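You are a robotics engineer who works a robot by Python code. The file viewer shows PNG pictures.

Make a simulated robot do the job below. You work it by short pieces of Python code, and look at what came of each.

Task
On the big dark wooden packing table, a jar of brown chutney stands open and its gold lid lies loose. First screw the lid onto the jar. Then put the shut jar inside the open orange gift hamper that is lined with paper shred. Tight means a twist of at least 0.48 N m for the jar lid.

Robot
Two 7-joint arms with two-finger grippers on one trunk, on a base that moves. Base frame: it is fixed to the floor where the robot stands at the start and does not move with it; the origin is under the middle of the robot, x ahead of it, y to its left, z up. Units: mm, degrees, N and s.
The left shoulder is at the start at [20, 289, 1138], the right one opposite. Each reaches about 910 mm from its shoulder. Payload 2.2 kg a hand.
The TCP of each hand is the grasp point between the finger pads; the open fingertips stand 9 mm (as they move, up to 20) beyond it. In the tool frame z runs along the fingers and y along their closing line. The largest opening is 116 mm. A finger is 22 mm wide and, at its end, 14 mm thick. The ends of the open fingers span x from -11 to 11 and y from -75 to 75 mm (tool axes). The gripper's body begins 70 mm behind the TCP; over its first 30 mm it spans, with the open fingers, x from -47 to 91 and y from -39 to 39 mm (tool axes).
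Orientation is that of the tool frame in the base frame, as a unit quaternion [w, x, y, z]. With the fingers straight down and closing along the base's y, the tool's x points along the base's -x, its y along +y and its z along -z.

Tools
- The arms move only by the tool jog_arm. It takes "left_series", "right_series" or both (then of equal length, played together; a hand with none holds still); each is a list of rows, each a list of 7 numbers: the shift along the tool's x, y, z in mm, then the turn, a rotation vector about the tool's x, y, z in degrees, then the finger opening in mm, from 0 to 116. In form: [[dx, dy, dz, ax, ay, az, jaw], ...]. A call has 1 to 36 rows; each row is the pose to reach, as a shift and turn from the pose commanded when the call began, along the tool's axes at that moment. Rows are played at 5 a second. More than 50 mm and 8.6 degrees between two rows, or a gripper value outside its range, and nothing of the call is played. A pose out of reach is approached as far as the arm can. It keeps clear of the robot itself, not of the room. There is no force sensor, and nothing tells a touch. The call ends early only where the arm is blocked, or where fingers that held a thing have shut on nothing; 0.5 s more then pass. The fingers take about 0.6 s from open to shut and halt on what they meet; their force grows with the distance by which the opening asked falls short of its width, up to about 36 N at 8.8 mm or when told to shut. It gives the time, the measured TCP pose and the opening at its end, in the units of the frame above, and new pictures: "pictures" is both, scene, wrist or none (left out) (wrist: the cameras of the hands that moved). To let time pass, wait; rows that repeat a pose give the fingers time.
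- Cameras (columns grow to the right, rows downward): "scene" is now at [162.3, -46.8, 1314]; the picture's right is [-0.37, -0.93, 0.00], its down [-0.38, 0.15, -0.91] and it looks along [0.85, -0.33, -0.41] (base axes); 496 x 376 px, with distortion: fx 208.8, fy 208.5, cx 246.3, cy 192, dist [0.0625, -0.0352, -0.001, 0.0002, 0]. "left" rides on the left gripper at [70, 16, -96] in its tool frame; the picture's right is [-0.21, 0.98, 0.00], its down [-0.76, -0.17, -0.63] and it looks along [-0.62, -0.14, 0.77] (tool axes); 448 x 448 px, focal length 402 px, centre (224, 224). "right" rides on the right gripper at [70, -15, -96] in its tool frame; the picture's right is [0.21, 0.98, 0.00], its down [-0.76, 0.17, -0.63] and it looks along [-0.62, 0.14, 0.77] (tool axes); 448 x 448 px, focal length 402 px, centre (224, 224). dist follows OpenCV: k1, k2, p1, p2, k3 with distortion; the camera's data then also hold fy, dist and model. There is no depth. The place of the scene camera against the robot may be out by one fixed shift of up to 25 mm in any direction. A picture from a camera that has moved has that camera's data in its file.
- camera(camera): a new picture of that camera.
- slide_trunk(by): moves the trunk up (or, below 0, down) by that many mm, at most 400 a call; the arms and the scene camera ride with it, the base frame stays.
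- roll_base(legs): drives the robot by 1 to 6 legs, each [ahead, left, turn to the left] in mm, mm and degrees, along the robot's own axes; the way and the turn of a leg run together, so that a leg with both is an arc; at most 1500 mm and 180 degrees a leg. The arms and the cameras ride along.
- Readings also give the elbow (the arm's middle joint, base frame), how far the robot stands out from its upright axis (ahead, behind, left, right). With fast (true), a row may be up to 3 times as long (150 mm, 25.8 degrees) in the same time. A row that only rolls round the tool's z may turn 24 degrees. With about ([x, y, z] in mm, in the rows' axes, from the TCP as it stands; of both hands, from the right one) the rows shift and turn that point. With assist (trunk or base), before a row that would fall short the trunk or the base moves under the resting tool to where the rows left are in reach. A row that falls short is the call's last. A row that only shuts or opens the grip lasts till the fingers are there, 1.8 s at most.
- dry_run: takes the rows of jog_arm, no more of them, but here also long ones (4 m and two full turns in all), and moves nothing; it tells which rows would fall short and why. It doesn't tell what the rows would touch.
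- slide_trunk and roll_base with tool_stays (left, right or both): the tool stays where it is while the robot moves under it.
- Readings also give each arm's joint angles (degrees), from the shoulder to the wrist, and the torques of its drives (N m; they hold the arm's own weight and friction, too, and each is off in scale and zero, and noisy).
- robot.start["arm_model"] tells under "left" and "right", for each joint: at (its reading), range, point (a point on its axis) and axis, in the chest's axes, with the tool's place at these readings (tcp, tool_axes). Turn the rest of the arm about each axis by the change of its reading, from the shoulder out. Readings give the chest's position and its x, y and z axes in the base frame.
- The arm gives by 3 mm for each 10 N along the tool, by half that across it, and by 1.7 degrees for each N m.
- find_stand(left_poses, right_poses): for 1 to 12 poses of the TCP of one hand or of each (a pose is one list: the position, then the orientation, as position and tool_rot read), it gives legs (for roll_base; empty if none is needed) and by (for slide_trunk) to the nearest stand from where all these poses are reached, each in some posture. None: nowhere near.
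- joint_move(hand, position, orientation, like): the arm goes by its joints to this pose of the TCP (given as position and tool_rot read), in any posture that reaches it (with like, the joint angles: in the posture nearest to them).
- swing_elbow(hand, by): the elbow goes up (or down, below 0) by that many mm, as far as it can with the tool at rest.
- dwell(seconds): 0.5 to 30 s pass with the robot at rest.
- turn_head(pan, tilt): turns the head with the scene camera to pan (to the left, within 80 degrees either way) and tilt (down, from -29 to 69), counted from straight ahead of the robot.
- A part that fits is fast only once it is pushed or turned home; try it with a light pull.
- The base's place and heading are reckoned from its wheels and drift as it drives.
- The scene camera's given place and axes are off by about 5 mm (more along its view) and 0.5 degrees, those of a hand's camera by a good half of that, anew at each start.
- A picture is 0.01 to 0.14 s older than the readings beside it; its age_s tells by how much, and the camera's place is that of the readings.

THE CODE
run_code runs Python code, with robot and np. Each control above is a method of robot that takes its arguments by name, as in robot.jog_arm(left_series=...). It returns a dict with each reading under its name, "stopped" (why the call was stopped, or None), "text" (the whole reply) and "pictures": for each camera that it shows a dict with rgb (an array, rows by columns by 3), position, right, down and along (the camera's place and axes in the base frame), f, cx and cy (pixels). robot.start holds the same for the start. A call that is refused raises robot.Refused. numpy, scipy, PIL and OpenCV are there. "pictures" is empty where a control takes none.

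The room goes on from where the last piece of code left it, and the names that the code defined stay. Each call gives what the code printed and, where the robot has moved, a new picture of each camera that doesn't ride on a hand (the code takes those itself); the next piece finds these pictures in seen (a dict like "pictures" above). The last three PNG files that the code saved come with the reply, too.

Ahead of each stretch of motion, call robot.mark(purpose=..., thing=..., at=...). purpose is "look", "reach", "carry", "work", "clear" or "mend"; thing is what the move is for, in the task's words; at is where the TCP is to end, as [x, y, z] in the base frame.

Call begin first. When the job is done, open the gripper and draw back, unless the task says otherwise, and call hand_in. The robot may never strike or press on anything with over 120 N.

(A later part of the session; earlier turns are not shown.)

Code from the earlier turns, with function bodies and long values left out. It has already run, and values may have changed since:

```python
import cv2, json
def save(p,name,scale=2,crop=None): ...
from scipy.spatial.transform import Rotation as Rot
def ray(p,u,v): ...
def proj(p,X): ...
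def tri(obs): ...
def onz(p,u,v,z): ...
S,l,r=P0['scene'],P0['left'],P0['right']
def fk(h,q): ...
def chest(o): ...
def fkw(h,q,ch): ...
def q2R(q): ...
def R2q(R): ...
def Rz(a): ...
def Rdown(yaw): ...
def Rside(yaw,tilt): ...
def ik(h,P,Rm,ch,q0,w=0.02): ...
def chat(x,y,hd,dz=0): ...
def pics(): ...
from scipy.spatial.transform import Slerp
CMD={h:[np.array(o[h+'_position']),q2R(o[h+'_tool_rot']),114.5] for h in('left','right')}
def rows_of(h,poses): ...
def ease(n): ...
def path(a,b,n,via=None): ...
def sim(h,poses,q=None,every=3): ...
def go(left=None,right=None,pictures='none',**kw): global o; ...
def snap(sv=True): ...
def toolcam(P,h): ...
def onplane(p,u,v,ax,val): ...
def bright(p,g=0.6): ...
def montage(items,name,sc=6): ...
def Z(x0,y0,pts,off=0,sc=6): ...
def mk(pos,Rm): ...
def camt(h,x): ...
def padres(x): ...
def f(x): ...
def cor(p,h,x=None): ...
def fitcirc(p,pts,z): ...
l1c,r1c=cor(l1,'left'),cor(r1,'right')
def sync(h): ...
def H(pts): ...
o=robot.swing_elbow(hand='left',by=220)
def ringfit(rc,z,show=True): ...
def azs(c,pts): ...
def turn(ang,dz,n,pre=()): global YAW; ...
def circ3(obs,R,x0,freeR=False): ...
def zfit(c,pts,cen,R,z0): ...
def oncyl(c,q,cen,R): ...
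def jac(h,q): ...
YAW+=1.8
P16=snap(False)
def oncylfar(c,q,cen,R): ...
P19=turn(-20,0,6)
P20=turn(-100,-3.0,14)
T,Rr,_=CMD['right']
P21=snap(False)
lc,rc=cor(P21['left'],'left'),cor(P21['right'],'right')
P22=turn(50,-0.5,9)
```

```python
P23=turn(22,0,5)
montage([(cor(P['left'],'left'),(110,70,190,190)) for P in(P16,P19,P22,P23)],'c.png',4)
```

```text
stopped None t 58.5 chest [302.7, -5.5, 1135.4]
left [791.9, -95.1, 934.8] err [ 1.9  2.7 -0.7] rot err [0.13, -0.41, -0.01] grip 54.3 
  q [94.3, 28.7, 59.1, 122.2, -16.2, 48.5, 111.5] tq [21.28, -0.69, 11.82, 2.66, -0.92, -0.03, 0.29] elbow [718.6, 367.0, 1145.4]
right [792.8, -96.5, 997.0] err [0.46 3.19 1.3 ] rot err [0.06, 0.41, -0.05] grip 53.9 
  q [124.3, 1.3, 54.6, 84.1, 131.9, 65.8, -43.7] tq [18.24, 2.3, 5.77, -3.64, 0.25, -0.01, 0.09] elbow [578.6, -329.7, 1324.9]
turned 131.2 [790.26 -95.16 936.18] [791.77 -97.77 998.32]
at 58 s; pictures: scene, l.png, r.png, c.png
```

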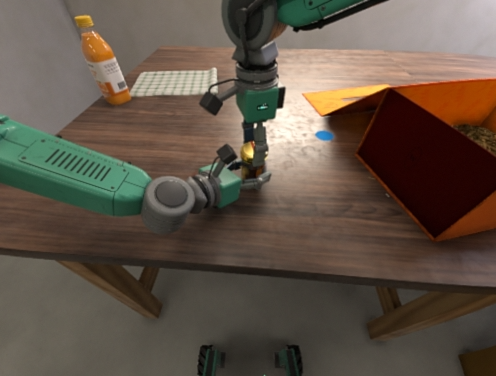

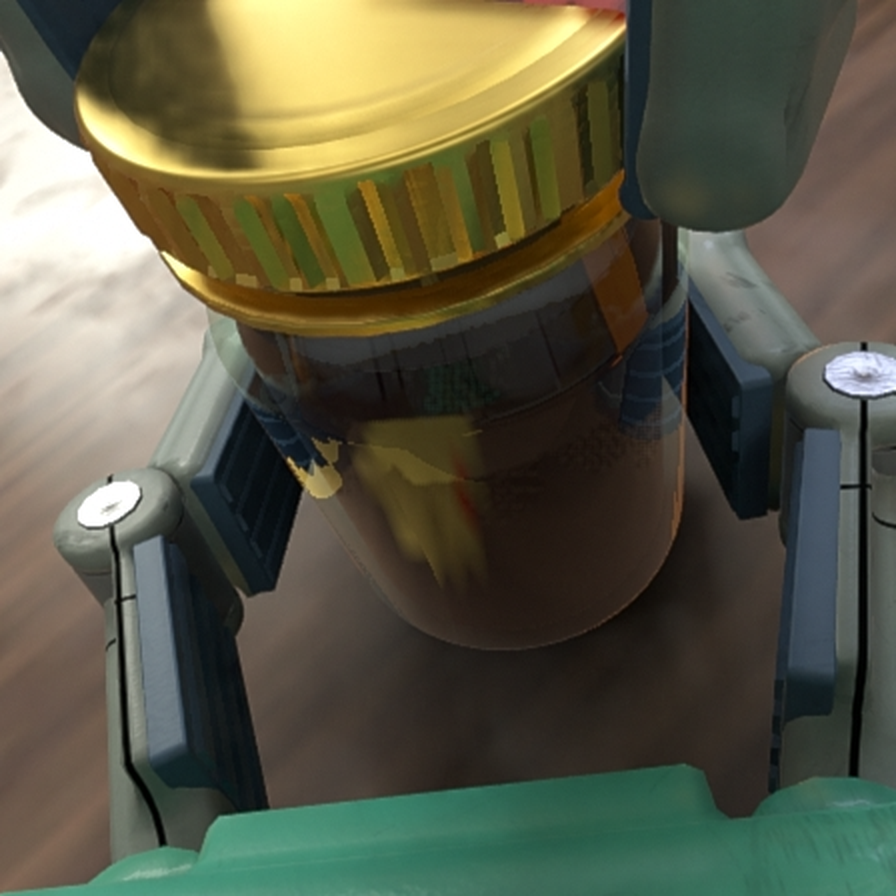

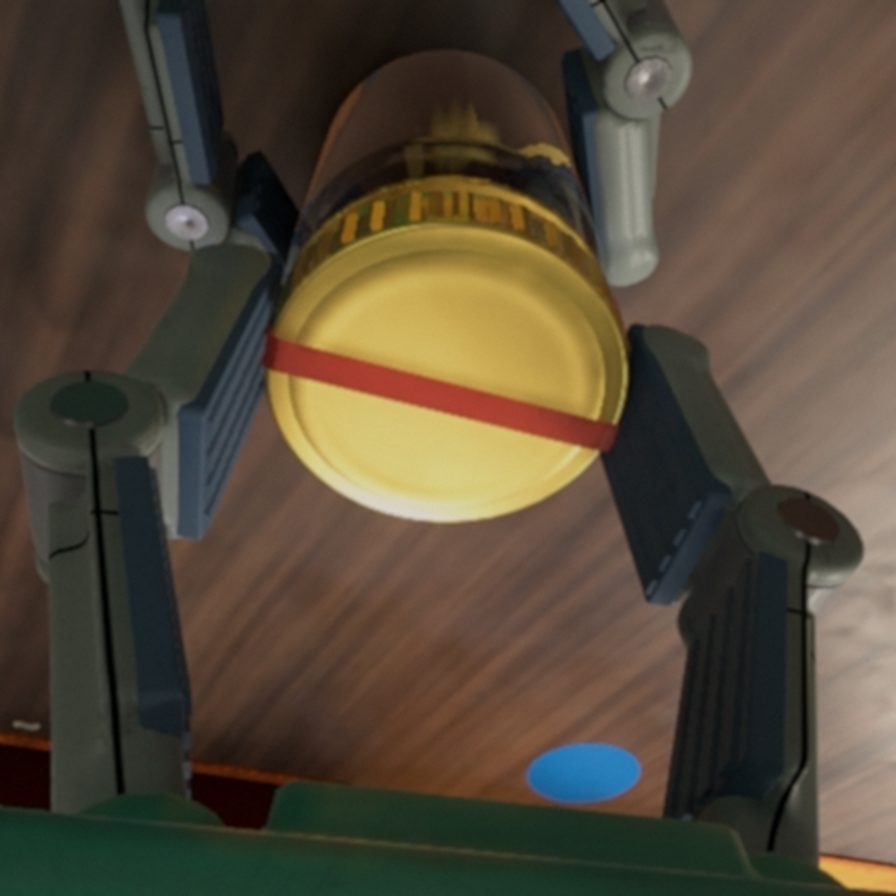

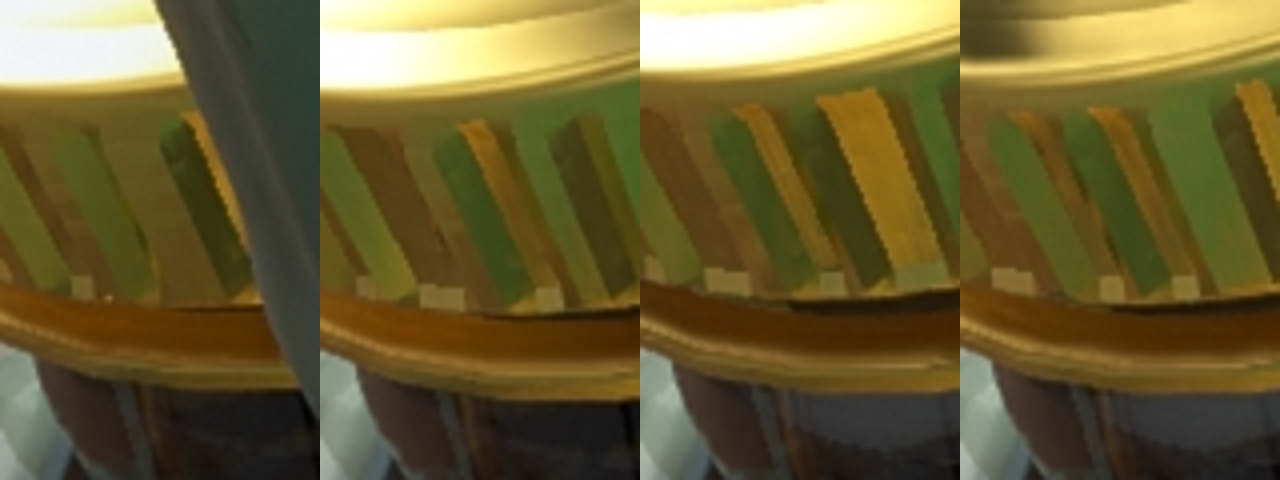

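```python
P24=turn(30,0,6)
montage([(cor(P['left'],'left'),(110,70,190,190)) for P in(P16,P19,P23,P24)],'c.png',4)
```

```text
stopped None t 60.0 chest [301.9, -5.2, 1137.0]
left [791.5, -93.8, 935.5] err [1.5 4.  0. ] rot err [0.18, -0.29, -0.84] grip 54.3 
  q [94.3, 29.0, 59.1, 122.0, -16.7, 47.4, 111.7] tq [22.63, -0.87, 10.97, 1.79, -0.47, 0.47, 0.24] elbow [720.7, 368.6, 1145.7]
right [793.4, -95.4, 997.7] err [1.06 4.29 2.  ] rot err [0.16, 0.38, 0.94] grip 53.5 
  q [127.7, -1.4, 49.2, 84.2, 138.5, 62.3, -18.4] tq [18.45, 4.99, 4.48, -5.49, 0.05, 0.33, 0.55] elbow [568.1, -317.2, 1345.6]
turned 161.2 [790.25 -95.2  935.07] [793.06 -96.9  997.57]
at 60 s; pictures: scene, l.png, r.png, c.png
```

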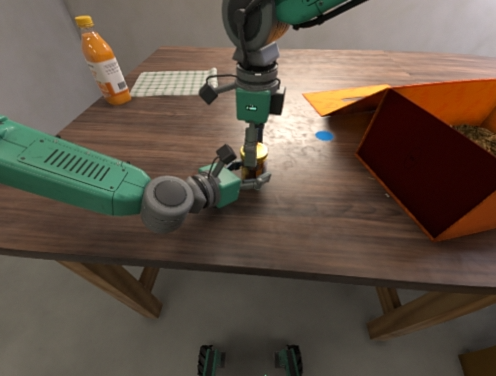

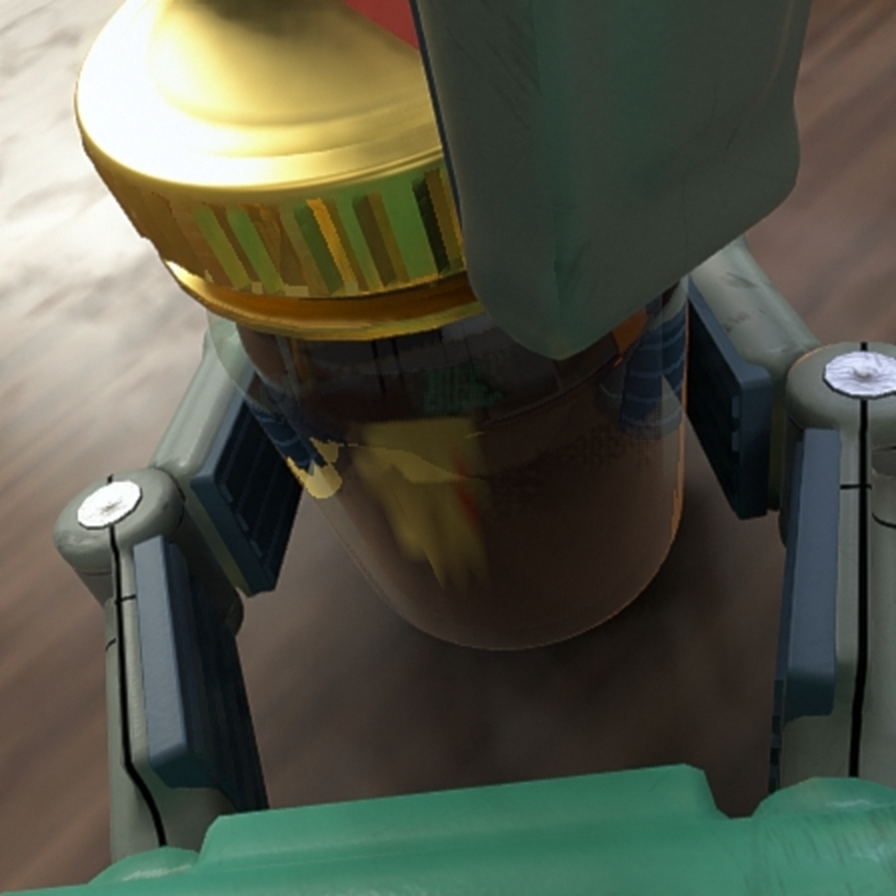

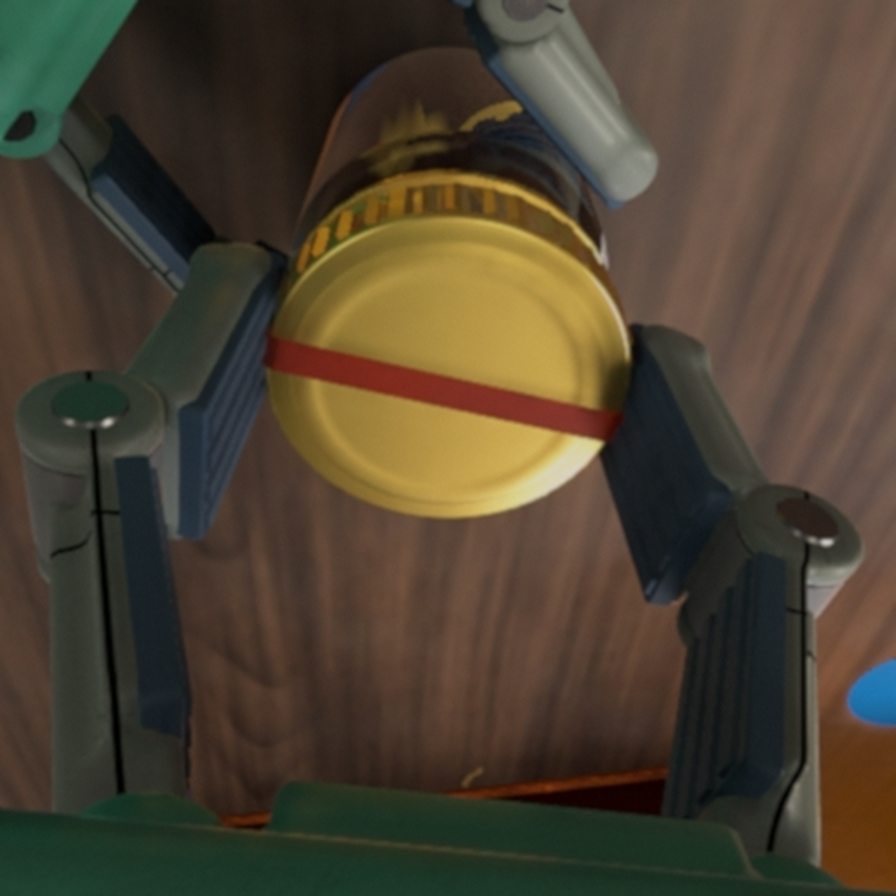

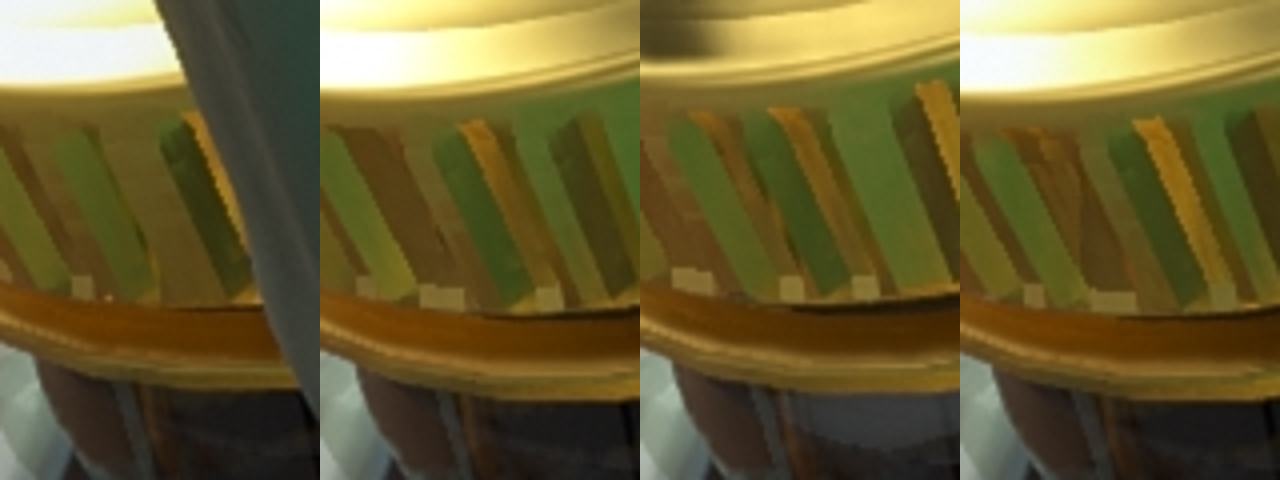

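```python
P25=turn(12,-1.2,6)
```

```text
stopped None t 61.9 chest [301.9, -5.5, 1137.0]
left [789.8, -94.8, 934.9] err [-0.2  3.  -0.6] rot err [0.16, 0.11, -1.16] grip 53.9 
  q [94.4, 29.2, 59.1, 121.8, -16.6, 46.4, 111.9] tq [22.32, 0.02, 10.03, 0.94, -0.42, 0.9, 0.11] elbow [720.9, 365.9, 1151.2]
right [791.9, -96.7, 999.2] err [-0.44  2.99  2.3 ] rot err [0.1, 0.56, 1.12] grip 53.5 
  q [128.8, -2.5, 47.5, 84.1, 141.0, 61.5, -8.0] tq [19.31, 6.36, 4.3, -7.05, -0.2, 0.09, 0.74] elbow [565.8, -307.2, 1348.6]
turned 173.2 [789.34 -96.02 933.77] [790.68 -97.4  998.5 ]
at 62 s; pictures: scene, l.png, r.png
```

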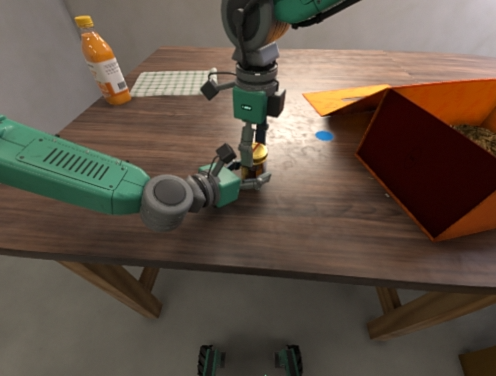

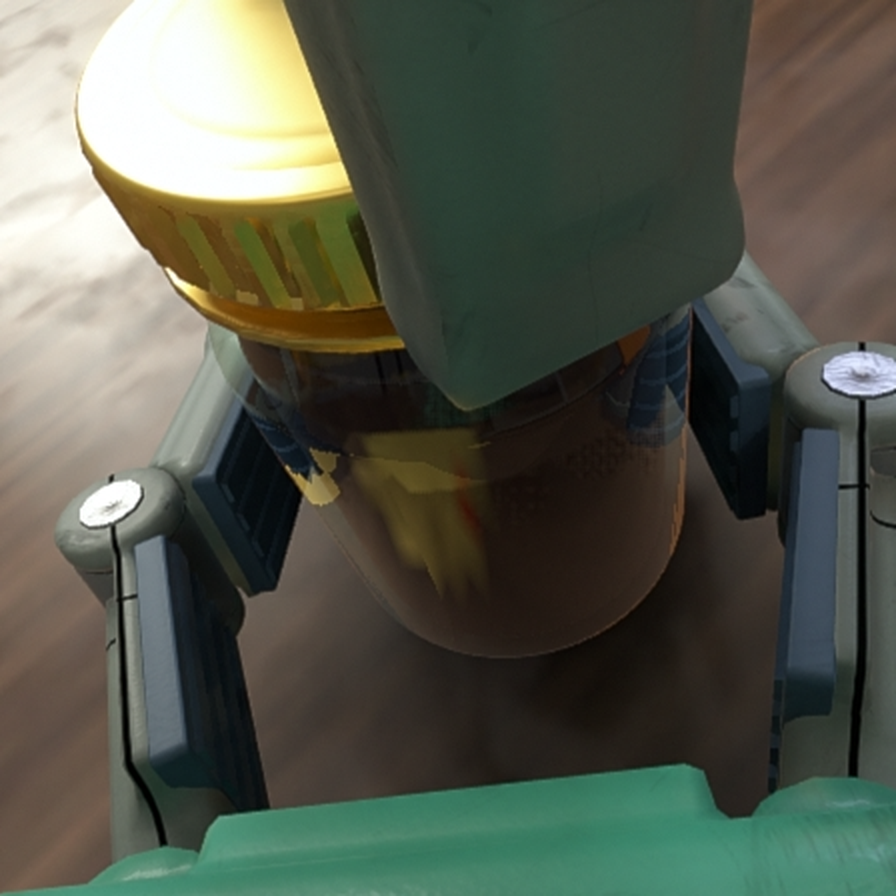

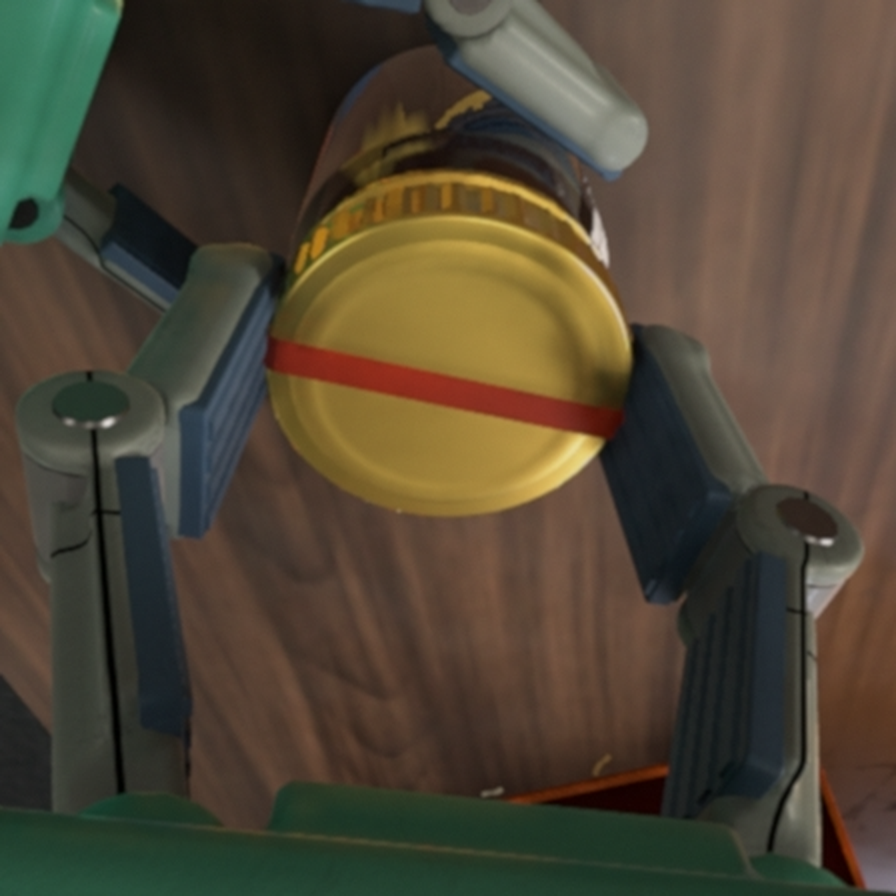

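```python
r0c=cor(r,'right')
print('back top',tri([(l1c,30/2,356/2),(r1c,374/2,452/2)]),'back bottom',tri([(l1c,124/2,228/2),(r1c,390/2,298/2)]))
print('front top',onz(r0c,170/2,391/2,1080),'front bottom',onz(r0c,235/2,246/2,900))
print('back rim',[onz(r1c,u/2,v/2,1080) for u,v in[(25,450),(200,451),(362,451)]])
print('shred at back wall',[onplane(r1c,u/2,v/2,0,826) for u,v in[(40,341),(200,336),(340,346)]])
print('shred at side wall',[onplane(r1c,u/2,v/2,1,-393) for u,v in[(330,20),(350,330)]])
print('shred feat',tri([(r0c,70/2,475/2),(r1c,205/2,120/2)]))
Sx=P25['scene'];print('scene blue',onz(Sx,323.5,135.5,900),'scene far corner',onz(S,1022/3,473/3,1095),onz(S,1213/3,531/3,1095),onz(S,941/3,582/3,1095),onz(S,806/3,503/3,1095))
montage([(bright(r0c),(0,180,100,290)),(bright(r1c),(0,0,180,180))],'a.png',5)
```

```text
back top (array([ 834.8, -384. , 1075.6]), [1.8, 1.8]) back bottom (array([ 835.2, -385. ,  903.8]), [0.0, 0.0])
front top [ 577.32 -388.99 1080.  ] front bottom [ 582.26 -391.02  900.  ]
back rim [array([ 839.05, -575.87, 1080.  ]), array([ 836.15, -480.11, 1080.  ]), array([ 832.79, -391.11, 1080.  ])]
shred at back wall [array([ 826.  , -598.61,  990.  ]), array([ 826.  , -502.3 ,  978.05]), array([ 826.  , -412.45,  984.48])]
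shred at side wall [array([ 611.5 , -393.  , 1117.05]), array([ 745.82, -393.  , 1096.62])]
shred feat (array([ 663.5, -452.7, 1065. ]), [2.1, 2.1])
scene blue [ 947.46 -361.56  900.  ] scene far corner [ 800.08 -705.92 1095.  ] [ 551.53 -709.26 1095.  ] [ 547.8  -380.56 1095.  ] [ 787.74 -376.75 1095.  ]
at 62 s; pictures: a.png
```

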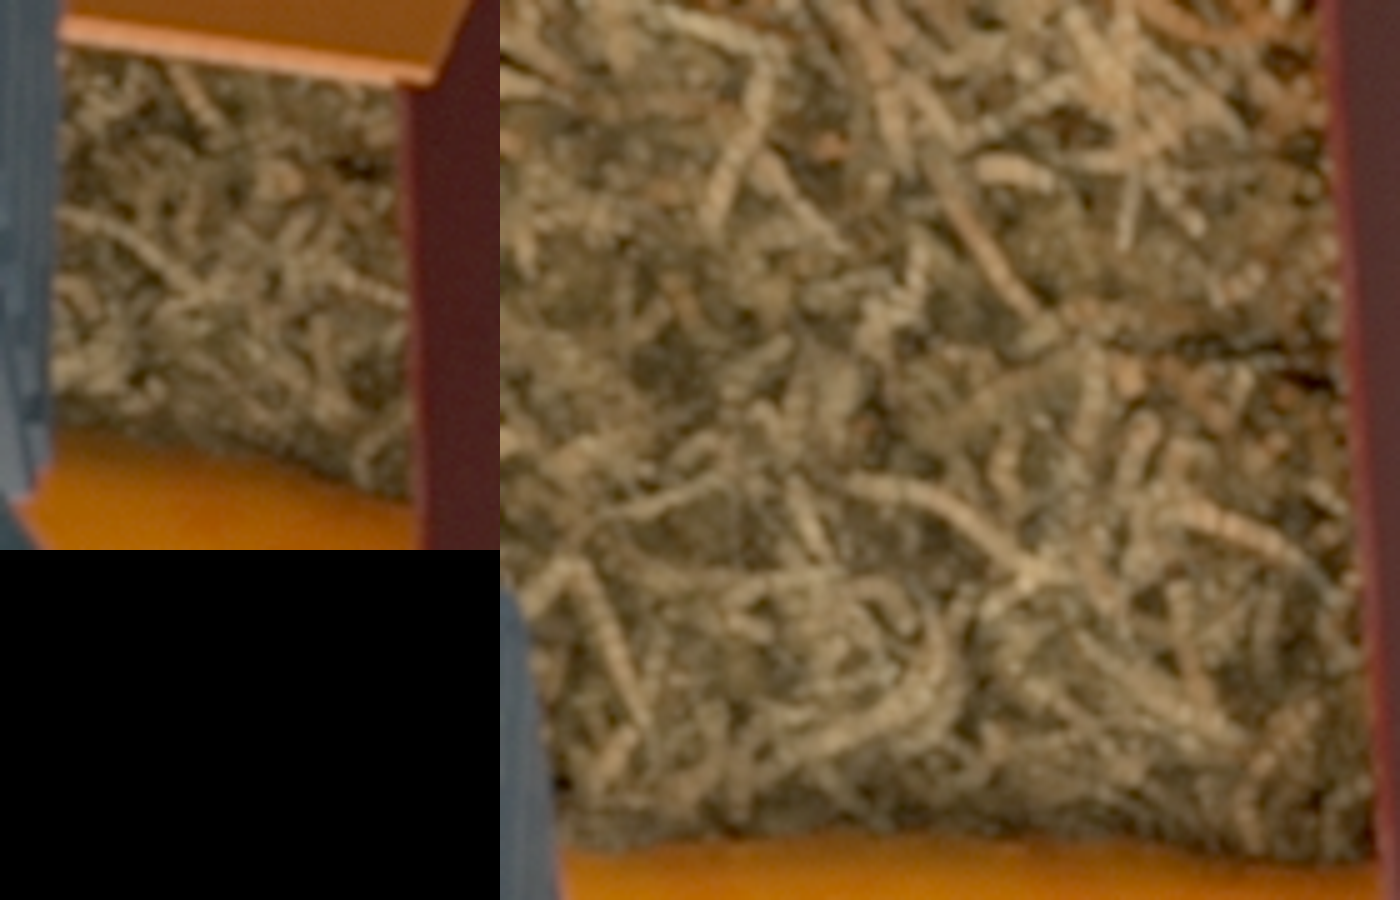

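```python
for a,b in zip(Z(0,180,[(222,132),(200,295),(62,212),(345,278)],sc=5),Z(0,0,[(1045,325),(1035,575),(850,482),(1190,515)],500,5)):print(tri([(r0c,*a),(r1c,*b)]))
HX=np.array([705,-555.])
from scipy.interpolate import CubicSpline,PchipInterpolator
def spline(a,pts,Rend,g,n):
    pts=np.array([a[0]]+pts,float);d=np.r_[0,np.cumsum(np.linalg.norm(np.diff(pts,axis=0),axis=1))];cs=PchipInterpolator(d/d[-1],pts)
    sl=Slerp([0,1],Rot.from_matrix([a[1],Rend]));t=np.arange(1,n+1)/n;t=np.clip(.2*t+.8*(3*t*t-2*t**3),0,1)
    return [(cs(x),sl(x).as_matrix(),g) for x in t]
T=CMD['right'][0]
pr=spline(CMD['right'],[T+[0,-3,60],[785,-160,1165],[760,-290,1220],[725,-450,1220],[707,-540,1185],[705,-555,1140]],Rdown(YAW-15),40,28)
q=sim('right',pr,every=4);sim('right',path(pr[-1],(np.array([705,-555,1010.]),pr[-1][1],40),4),q)
pl=path((CMD['left'][0],CMD['left'][1],90),(np.array([765,-10,985.]),Rside(-62,17),90),12,[[770,-68,945]]);pl+=[pl[-1]]*16
sim('left',pl[:12],every=4)
print(robot.dry_run(left_series=rows_of('left',pl),right_series=rows_of('right',pr))['text'])
```

```text
(array([ 701.7, -476.7,  961.3]), [0.4, 0.4])
(array([ 755.9, -483.3,  973.1]), [1.2, 1.2])
(array([ 737.9, -524. ,  966. ]), [2.0, 2.0])
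(array([ 740.4, -443.4,  972.4]), [3.4, 3.4])
0 [ 792.34  -99.73 1003.56] [127.93  -2.07  46.94  82.04 141.13  62.33  -8.64] 0.0 [ 560.09 -304.2  1345.58]
4 [ 792.31 -103.29 1062.11] [132.    -0.72  49.15  79.41 143.78  68.85  -9.39] 0.0 [ 543.43 -309.03 1367.4 ]
8 [ 786.58 -148.83 1153.75] [138.46   4.89  50.35  76.46 146.25  79.15 -12.41] 0.0 [ 510.36 -338.85 1399.02]
12 [ 768.03 -250.68 1213.89] [144.41  15.78  47.51  78.16 144.95  86.4  -17.37] 0.0 [ 466.43 -401.83 1417.01]
16 [ 741.71 -373.84 1220.  ] [148.58  28.61  41.58  82.28 139.69  89.19 -23.31] 0.0 [ 420.15 -474.13 1408.48]
20 [ 717.55 -485.7  1214.38] [151.07  38.58  35.92  80.87 133.75  92.39 -30.77] 0.0 [ 384.41 -525.37 1386.33]
24 [ 705.93 -547.26 1171.9 ] [150.51  44.97  31.84  82.03 128.83  89.83 -33.83] 0.0 [ 369.18 -556.2  1360.86]
27 [ 705. -555. 1140.] [149.36  46.92  30.44  84.75 127.01  86.42 -32.75] 0.0 [ 367.79 -565.59 1349.78]
0 [ 705.  -555.  1114.2] [148.17  48.02  29.62  87.18 125.68  83.45 -31.73] 0.0 [ 368.61 -571.09 1341.96]
3 [ 705. -555. 1010.] [141.03  50.8   26.7   93.67 120.23  71.44 -28.41] 0.0 [ 381.97 -586.73 1309.59]
0 [788.1  -94.85 936.49] [ 94.18  28.1   59.32 120.21 -15.56  46.46 112.15] 0.0 [ 715.76  367.08 1145.18]
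4 [776.56 -69.91 947.74] [ 96.78  32.96  58.05 124.65 -16.26  43.1  111.54] 0.0 [ 706.35  397.3  1157.89]
8 [767.58 -31.91 970.33] [101.8   40.67  56.08 129.76 -16.29  36.47 110.6 ] 0.0 [ 684.79  443.65 1179.1 ]
11 [765. -10. 985.] [105.29  45.23  54.74 131.93 -15.81  31.87 109.95] 0.0 [ 668.22  469.88 1191.  ]
every row is in reach
at 62 s; pictures: scene
```

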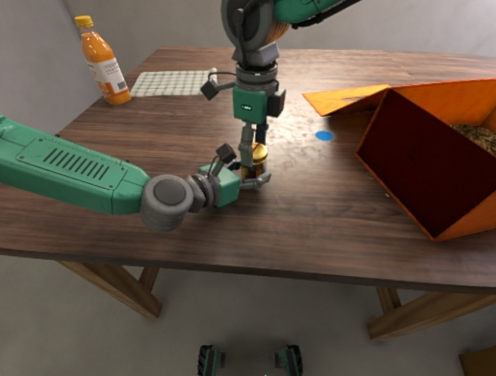

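```python
robot.mark(purpose="clear",thing="left hand off the shut jar",at=[790,-95,935])
go([(CMD['left'][0],CMD['left'][1],90)])
robot.mark(purpose="carry",thing="shut jar into the orange gift hamper",at=[705,-555,1066])
go(path(CMD['left'],(CMD['left'][0]+[-12,18,5],CMD['left'][1],90),5),path(CMD['right'],(CMD['right'][0]+[0,0,18],CMD['right'][1],40),5))
P26=snap();save(P26['scene'],'scene.png',7,(190,60,340,210))
```

```text
stopped None t 62.7 chest [302.0, -5.5, 1137.0]
left [791.8, -94.4, 934.3] err [ 1.8  3.4 -1.2] rot err [0.22, 0.27, 0.13] grip 88.7 
  q [94.4, 28.8, 59.1, 122.2, -15.7, 48.3, 111.7] tq [22.5, -0.47, 11.93, 1.51, -1.06, 0.62, -0.02] elbow [720.2, 365.6, 1147.6]
right [792.3, -97.5, 998.1] err [-0.04  2.19  1.2 ] rot err [0.1, 0.56, -0.46] grip 53.5 
  q [128.9, -2.5, 47.2, 84.0, 141.3, 61.4, -6.9] tq [19.86, 4.29, 5.59, -5.51, -0.16, -0.08, -0.05] elbow [566.0, -309.3, 1347.9]
stopped None t 64.3 chest [302.3, -5.6, 1136.9]
left [778.9, -77.1, 938.8] err [ 0.9  2.7 -1.7] rot err [0.16, 0.3, 0.21] grip 88.7 
  q [95.1, 31.6, 58.4, 126.2, -16.0, 49.7, 110.9] tq [22.83, -0.29, 11.6, 0.8, -1.13, 0.45, 0.07] elbow [714.9, 382.4, 1150.4]
right [793.2, -97.4, 1015.7] err [0.86 2.29 0.8 ] rot err [0.1, 0.56, -0.31] grip 53.5 
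  q [130.0, -2.1, 48.3, 83.2, 141.8, 63.5, -7.3] tq [19.93, 4.89, 6.32, -6.33, 0.05, -0.09, -0.01] elbow [561.2, -312.2, 1353.9]
at 64 s; pictures: scene, l.png, r.png, scene.png
```

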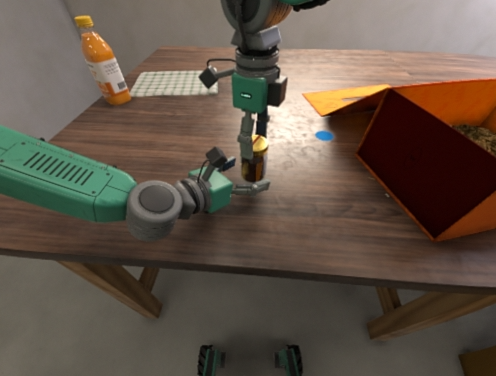

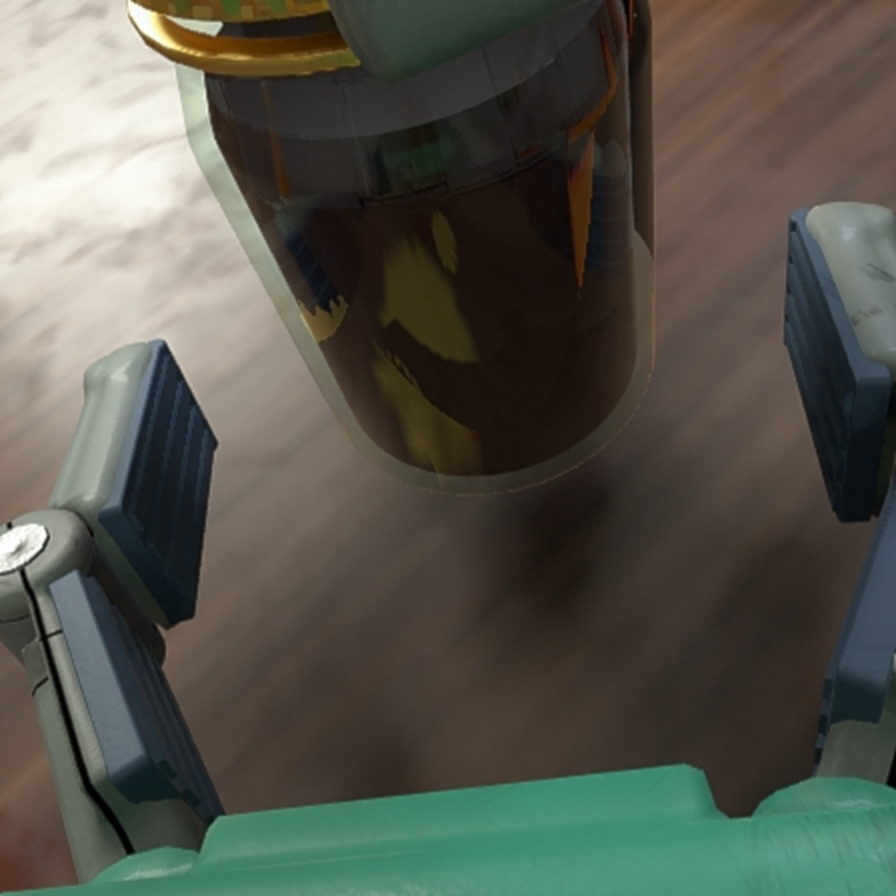

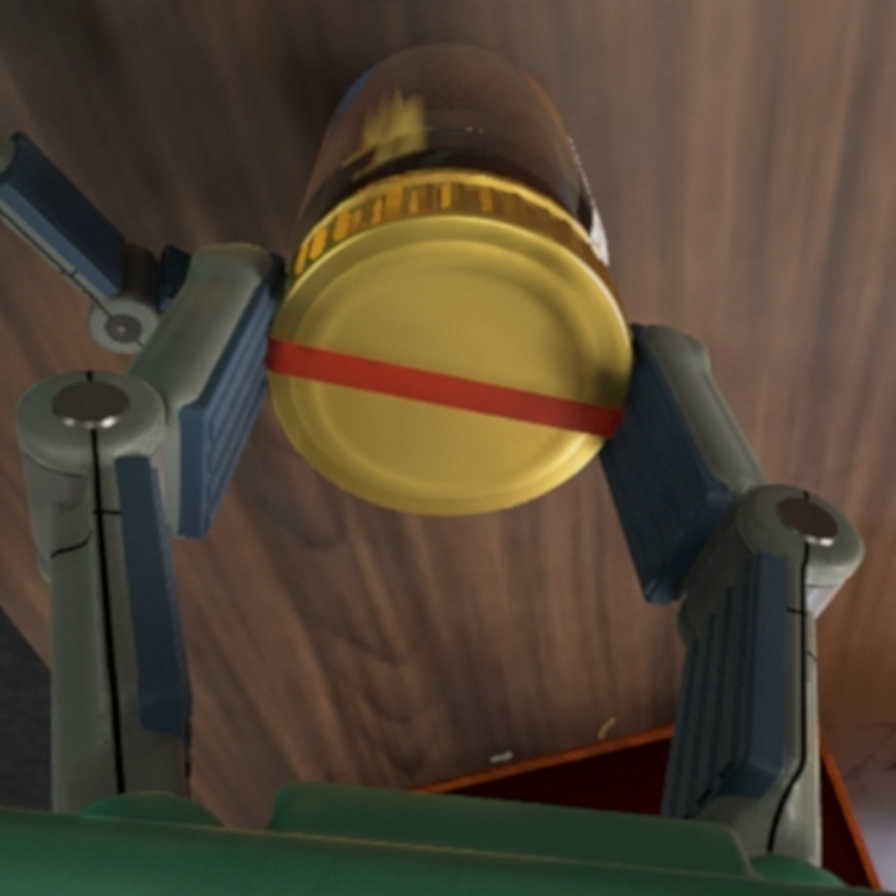

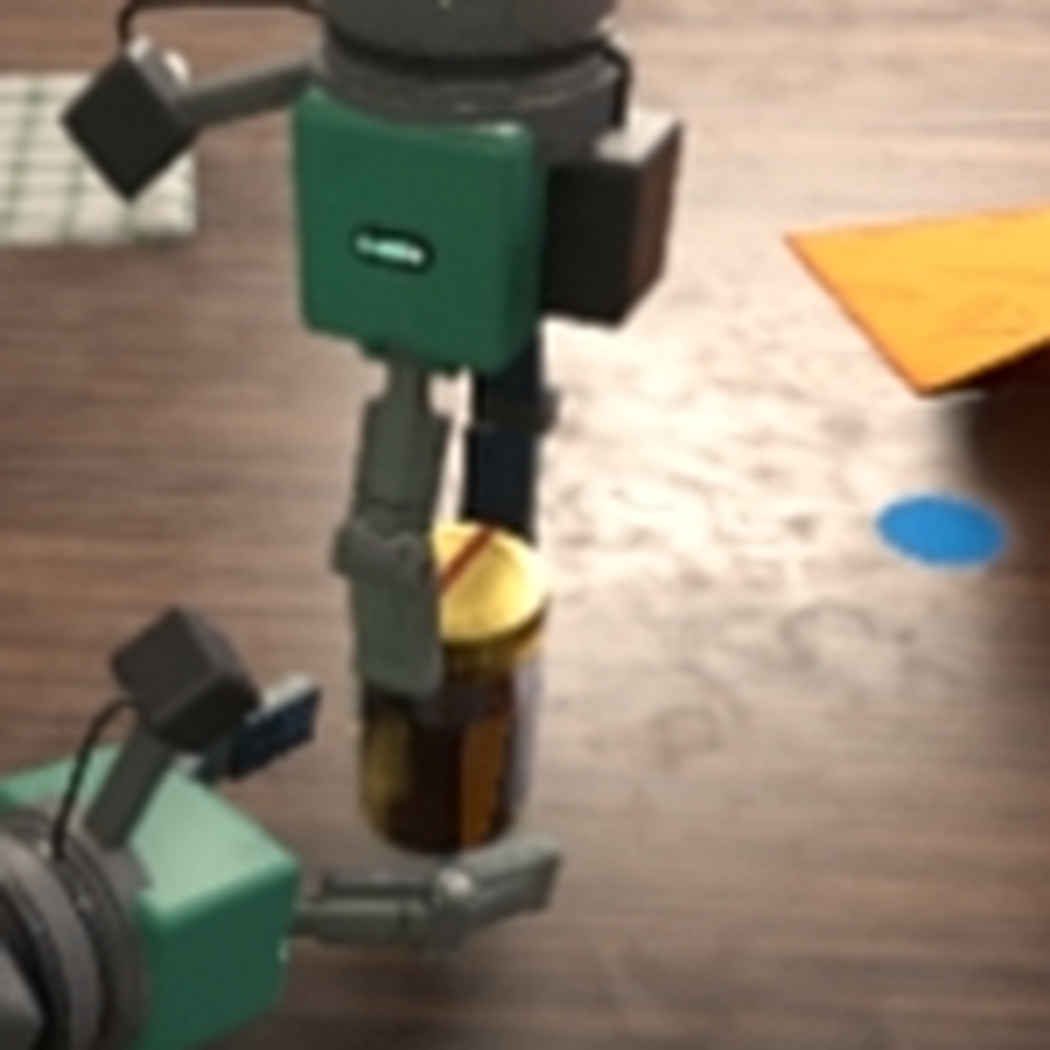

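```python
T=CMD['right'][0]
pr=spline(CMD['right'],[T+[0,-5,45],[785,-160,1165],[760,-290,1220],[725,-450,1220],[707,-540,1180],[705,-553,1110]],Rdown(YAW-15),40,28)
pl=path(CMD['left'],(np.array([765,-10,985.]),Rside(-62,17),90),12,[[765,-58,948]]);pl+=[pl[-1]]*16
robot.mark(purpose="carry",thing="shut jar into the orange gift hamper",at=[705,-553,1066])
go(pl,pr);P27=snap(False);save(P27['right'],'r.png');save(P27['scene'],'scene.png',3)
```

```text
stopped None t 71.1 chest [301.8, -9.3, 1138.4]
left [766.3, -6.6, 985.4] err [1.3 3.4 0.4] rot err [0.54, 0.03, 0.07] grip 88.7 
  q [106.5, 47.1, 53.3, 134.3, -16.8, 32.6, 109.7] tq [18.91, -2.31, 11.06, 0.3, -0.78, 0.62, 0.03] elbow [667.5, 475.1, 1195.8]
right [704.1, -549.6, 1111.7] err [-0.9  3.4  1.7] rot err [0.36, 0.37, -0.01] grip 53.2 
  q [148.1, 51.4, 34.7, 91.2, 122.1, 86.1, -27.0] tq [16.25, -11.36, 9.69, -4.17, 0.03, -0.01, 0.05] elbow [367.2, -590.2, 1329.7]
at 71 s; pictures: scene, r.png, scene.png
```

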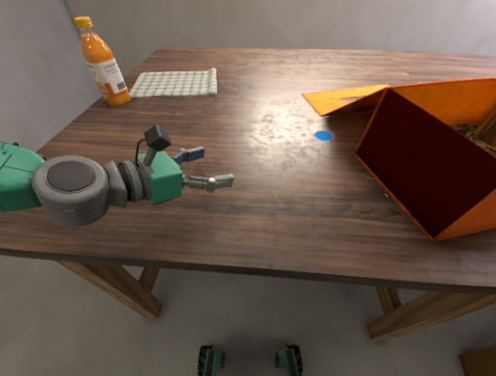

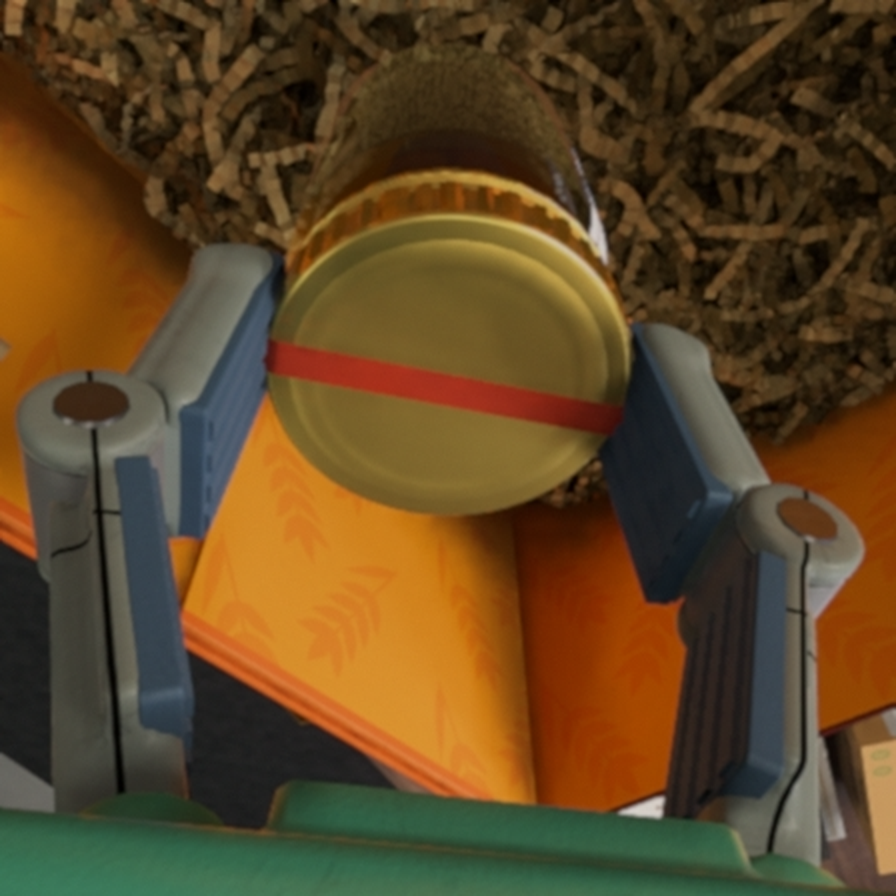

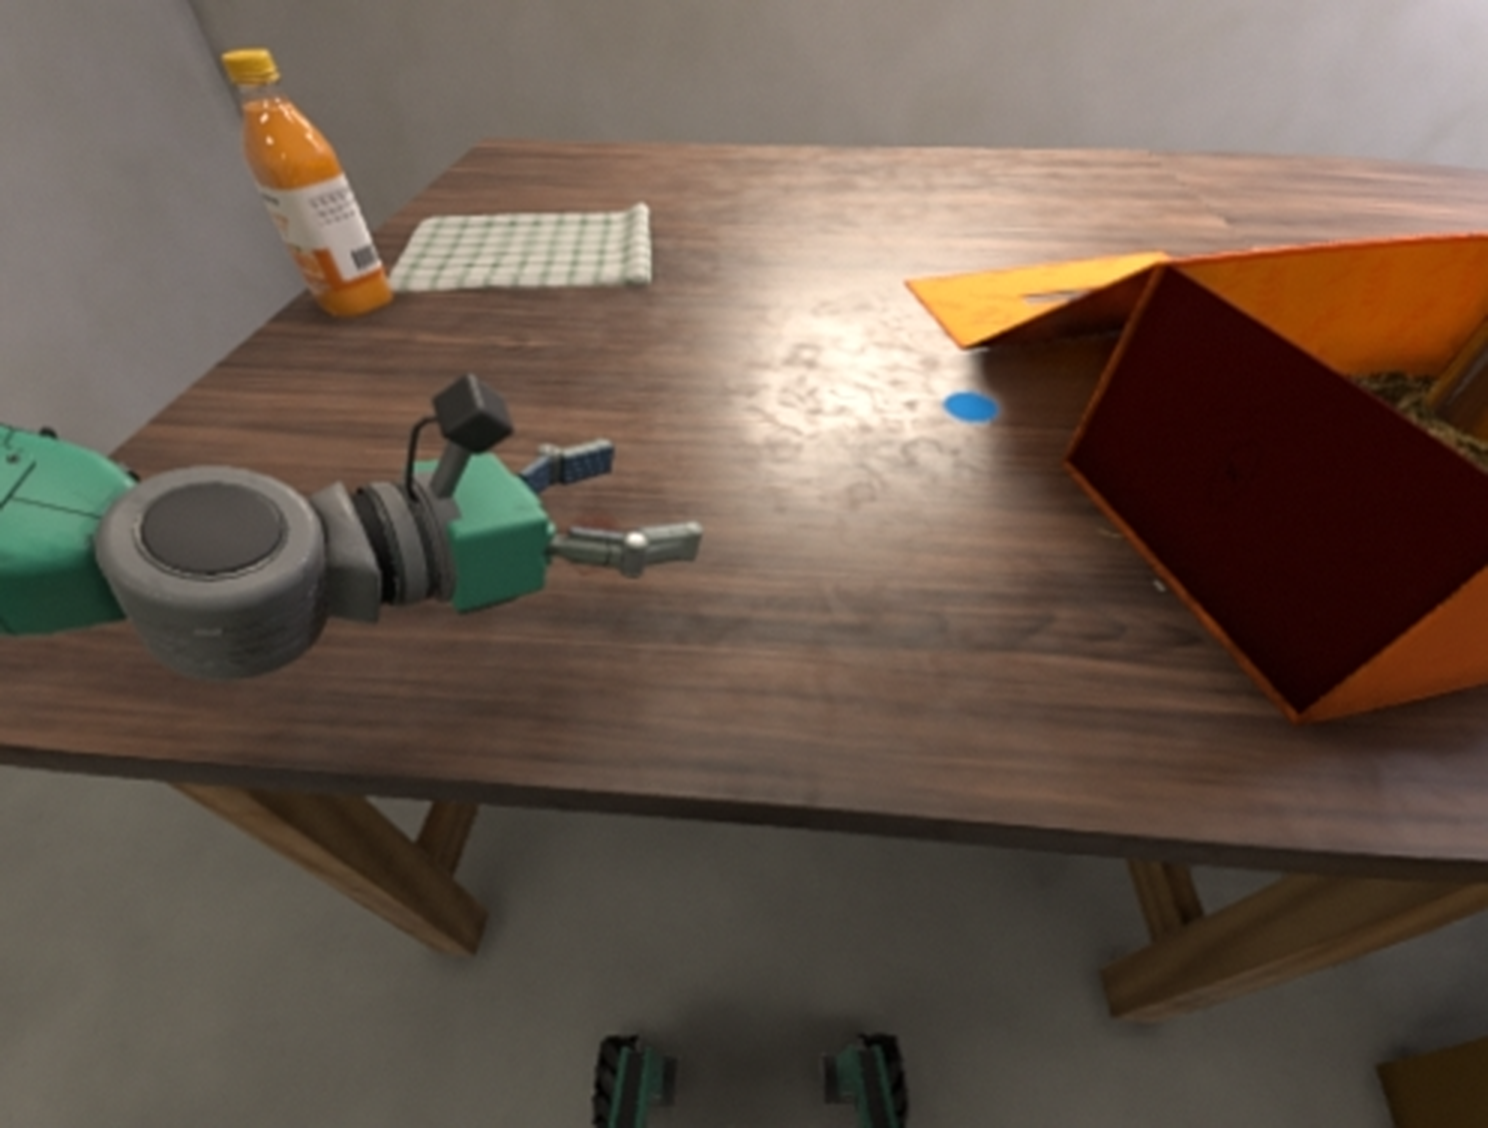

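```python
T,Rr,_=CMD['right']
go(right=path(CMD['right'],(np.r_[T[:2],1063],Rr,40),9));P28=snap(False);save(P28['right'],'r.png')
a,b=cor(P27['right'],'right'),cor(P28['right'],'right')
sift=cv2.SIFT_create(contrastThreshold=0.01)
def kp(c):
    g=cv2.resize(cv2.cvtColor(np.asarray(c['rgb']).astype(np.uint8),cv2.COLOR_RGB2GRAY),None,fx=2,fy=2);return sift.detectAndCompute(cv2.equalizeHist(g),None)
ka,da=kp(a);kb,db=kp(b);X=[]
for m,n_ in cv2.BFMatcher().knnMatch(da,db,k=2):
    if m.distance<.7*n_.distance:
        pa,pb=np.array(ka[m.queryIdx].pt)/2,np.array(kb[m.trainIdx].pt)/2
        if np.linalg.norm(pa-pb)>8:
            x,e=tri([(a,*pa),(b,*pb)])
            if e[0]<2:X.append(x)
X=np.array(X);print(len(X),np.percentile(X[:,2],[10,25,50,75,90]))
```

```text
stopped None t 73.1 chest [301.8, -9.5, 1138.4]
left [766.4, -6.9, 985.4] err [1.4 3.1 0.4] rot err [0.43, -0.01, 0.18] grip 88.7 
  q [106.5, 47.1, 53.3, 134.3, -16.8, 32.6, 109.7] tq [19.64, -1.35, 10.92, 0.44, -0.8, 0.49, -0.02] elbow [669.7, 471.9, 1196.5]
right [704.3, -548.5, 1064.3] err [-0.7  4.5  1.3] rot err [0.36, 0.37, -0.01] grip 53.2 
  q [145.2, 53.2, 33.2, 94.8, 119.3, 80.9, -25.3] tq [15.8, -12.07, 9.78, -3.9, -0.03, -0.15, 0.02] elbow [370.6, -600.2, 1313.0]
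159 [947.08 952.75 957.4  964.8  970.2 ]
at 73 s; pictures: scene, r.png
```

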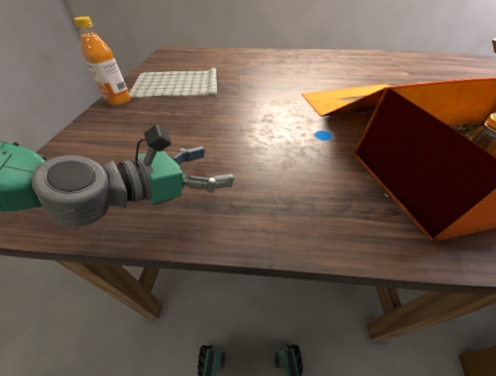

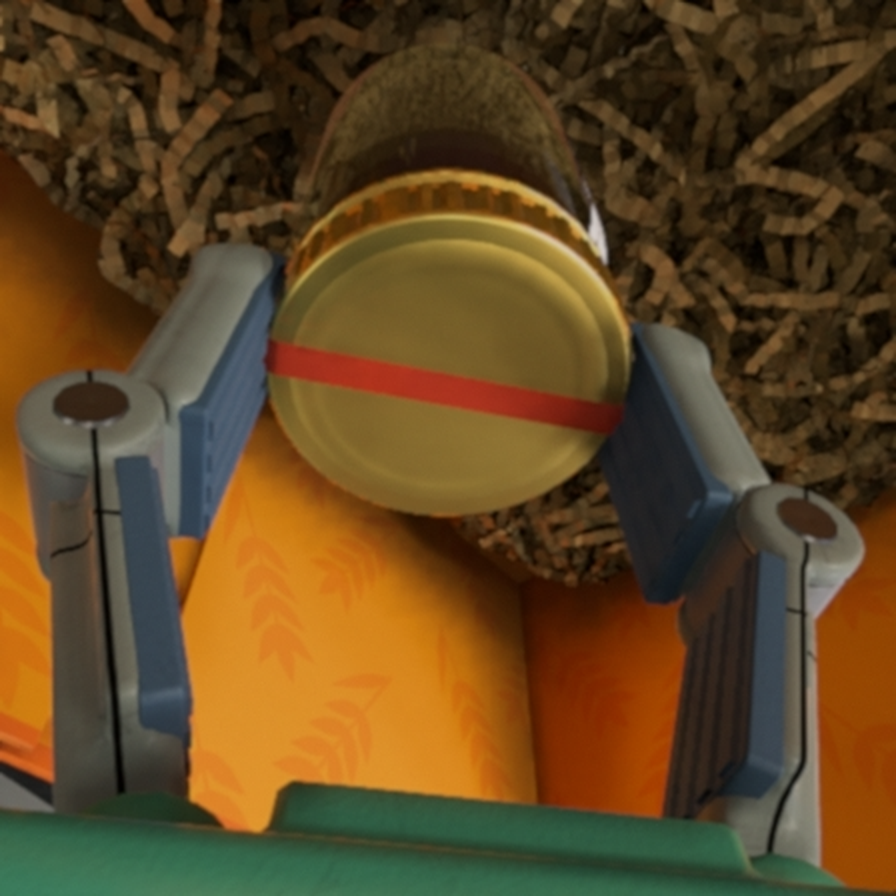

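```python
for i in range(8):
    T,Rr,_=CMD['right']
    go(right=path(CMD['right'],(T+[0,0,-9],Rr,40),4))
    tq=o['right_joint torques']
    if o['stopped'] or o['right_position'][2]-CMD['right'][0][2]>4 or (tq[0]-tq[1]+tq[2]-tq[3])<38:break
P29=snap(False);save(P29['right'],'r.png');print(cor(P29['right'],'right')['T'])
```

```text
stopped None t 74.3 chest [301.8, -9.5, 1138.4]
left [766.4, -6.9, 985.4] err [1.4 3.1 0.4] rot err [0.43, -0.01, 0.18] grip 88.7 
  q [106.5, 47.1, 53.3, 134.3, -16.8, 32.6, 109.7] tq [19.86, -2.53, 10.95, 0.37, -0.78, 0.5, 0.05] elbow [669.7, 471.9, 1196.5]
right [703.0, -551.0, 1055.4] err [-2.   2.   1.4] rot err [0.36, 0.37, -0.01] grip 53.2 
  q [144.6, 53.5, 32.9, 95.1, 118.8, 80.0, -25.2] tq [16.3, -12.16, 9.88, -4.05, 0.03, -0.15, 0.0] elbow [369.7, -601.4, 1310.7]
stopped None t 75.2 chest [301.7, -9.4, 1138.4]
left [766.3, -6.8, 985.5] err [1.3 3.2 0.5] rot err [0.43, -0.01, 0.18] grip 88.7 
  q [106.5, 47.1, 53.3, 134.3, -16.8, 32.6, 109.7] tq [19.98, -2.13, 10.88, 0.51, -0.79, 0.53, 0.03] elbow [669.7, 471.9, 1196.5]
right [703.0, -551.2, 1048.0] err [-2.   1.8  3. ] rot err [0.36, 0.37, -0.01] grip 53.2 
  q [144.1, 53.8, 32.6, 95.9, 118.2, 79.1, -24.9] tq [15.54, -12.05, 9.98, -4.06, 0.0, -0.12, -0.06] elbow [370.0, -602.7, 1309.4]
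stopped None t 76.3 chest [301.5, -9.1, 1138.4]
left [766.2, -6.6, 985.5] err [1.2 3.4 0.5] rot err [0.43, -0.01, 0.18] grip 88.7 
  q [106.5, 47.1, 53.3, 134.3, -16.8, 32.6, 109.7] tq [19.59, -2.9, 10.68, 0.32, -0.76, 0.56, 0.03] elbow [669.7, 471.9, 1196.5]
right [703.3, -550.4, 1038.2] err [-1.7  2.6  2.2] rot err [0.36, 0.37, -0.01] grip 53.2 
  q [143.4, 54.0, 32.4, 96.1, 117.8, 78.2, -24.7] tq [15.5, -10.91, 8.74, -3.04, -0.07, -0.11, 0.04] elbow [370.6, -601.7, 1304.3]
stopped None t 77.4 chest [302.1, -8.3, 1137.3]
left [766.2, -6.5, 985.5] err [1.2 3.5 0.5] rot err [0.4, -0.07, 0.13] grip 88.7 
  q [106.5, 47.0, 53.3, 134.3, -16.8, 32.6, 109.7] tq [19.74, -2.7, 10.61, 0.18, -0.75, 0.53, 0.03] elbow [669.7, 471.9, 1196.5]
right [703.3, -550.1, 1029.4] err [-1.7  2.9  2.4] rot err [0.36, 0.37, -0.01] grip 53.2 
  q [142.7, 54.2, 32.1, 96.7, 117.2, 77.1, -24.4] tq [13.95, -11.2, 8.15, -3.28, -0.07, -0.03, 0.03] elbow [371.6, -604.0, 1302.8]
[ 703.46 -549.69 1030.29]
at 77 s; pictures: scene, r.png
```

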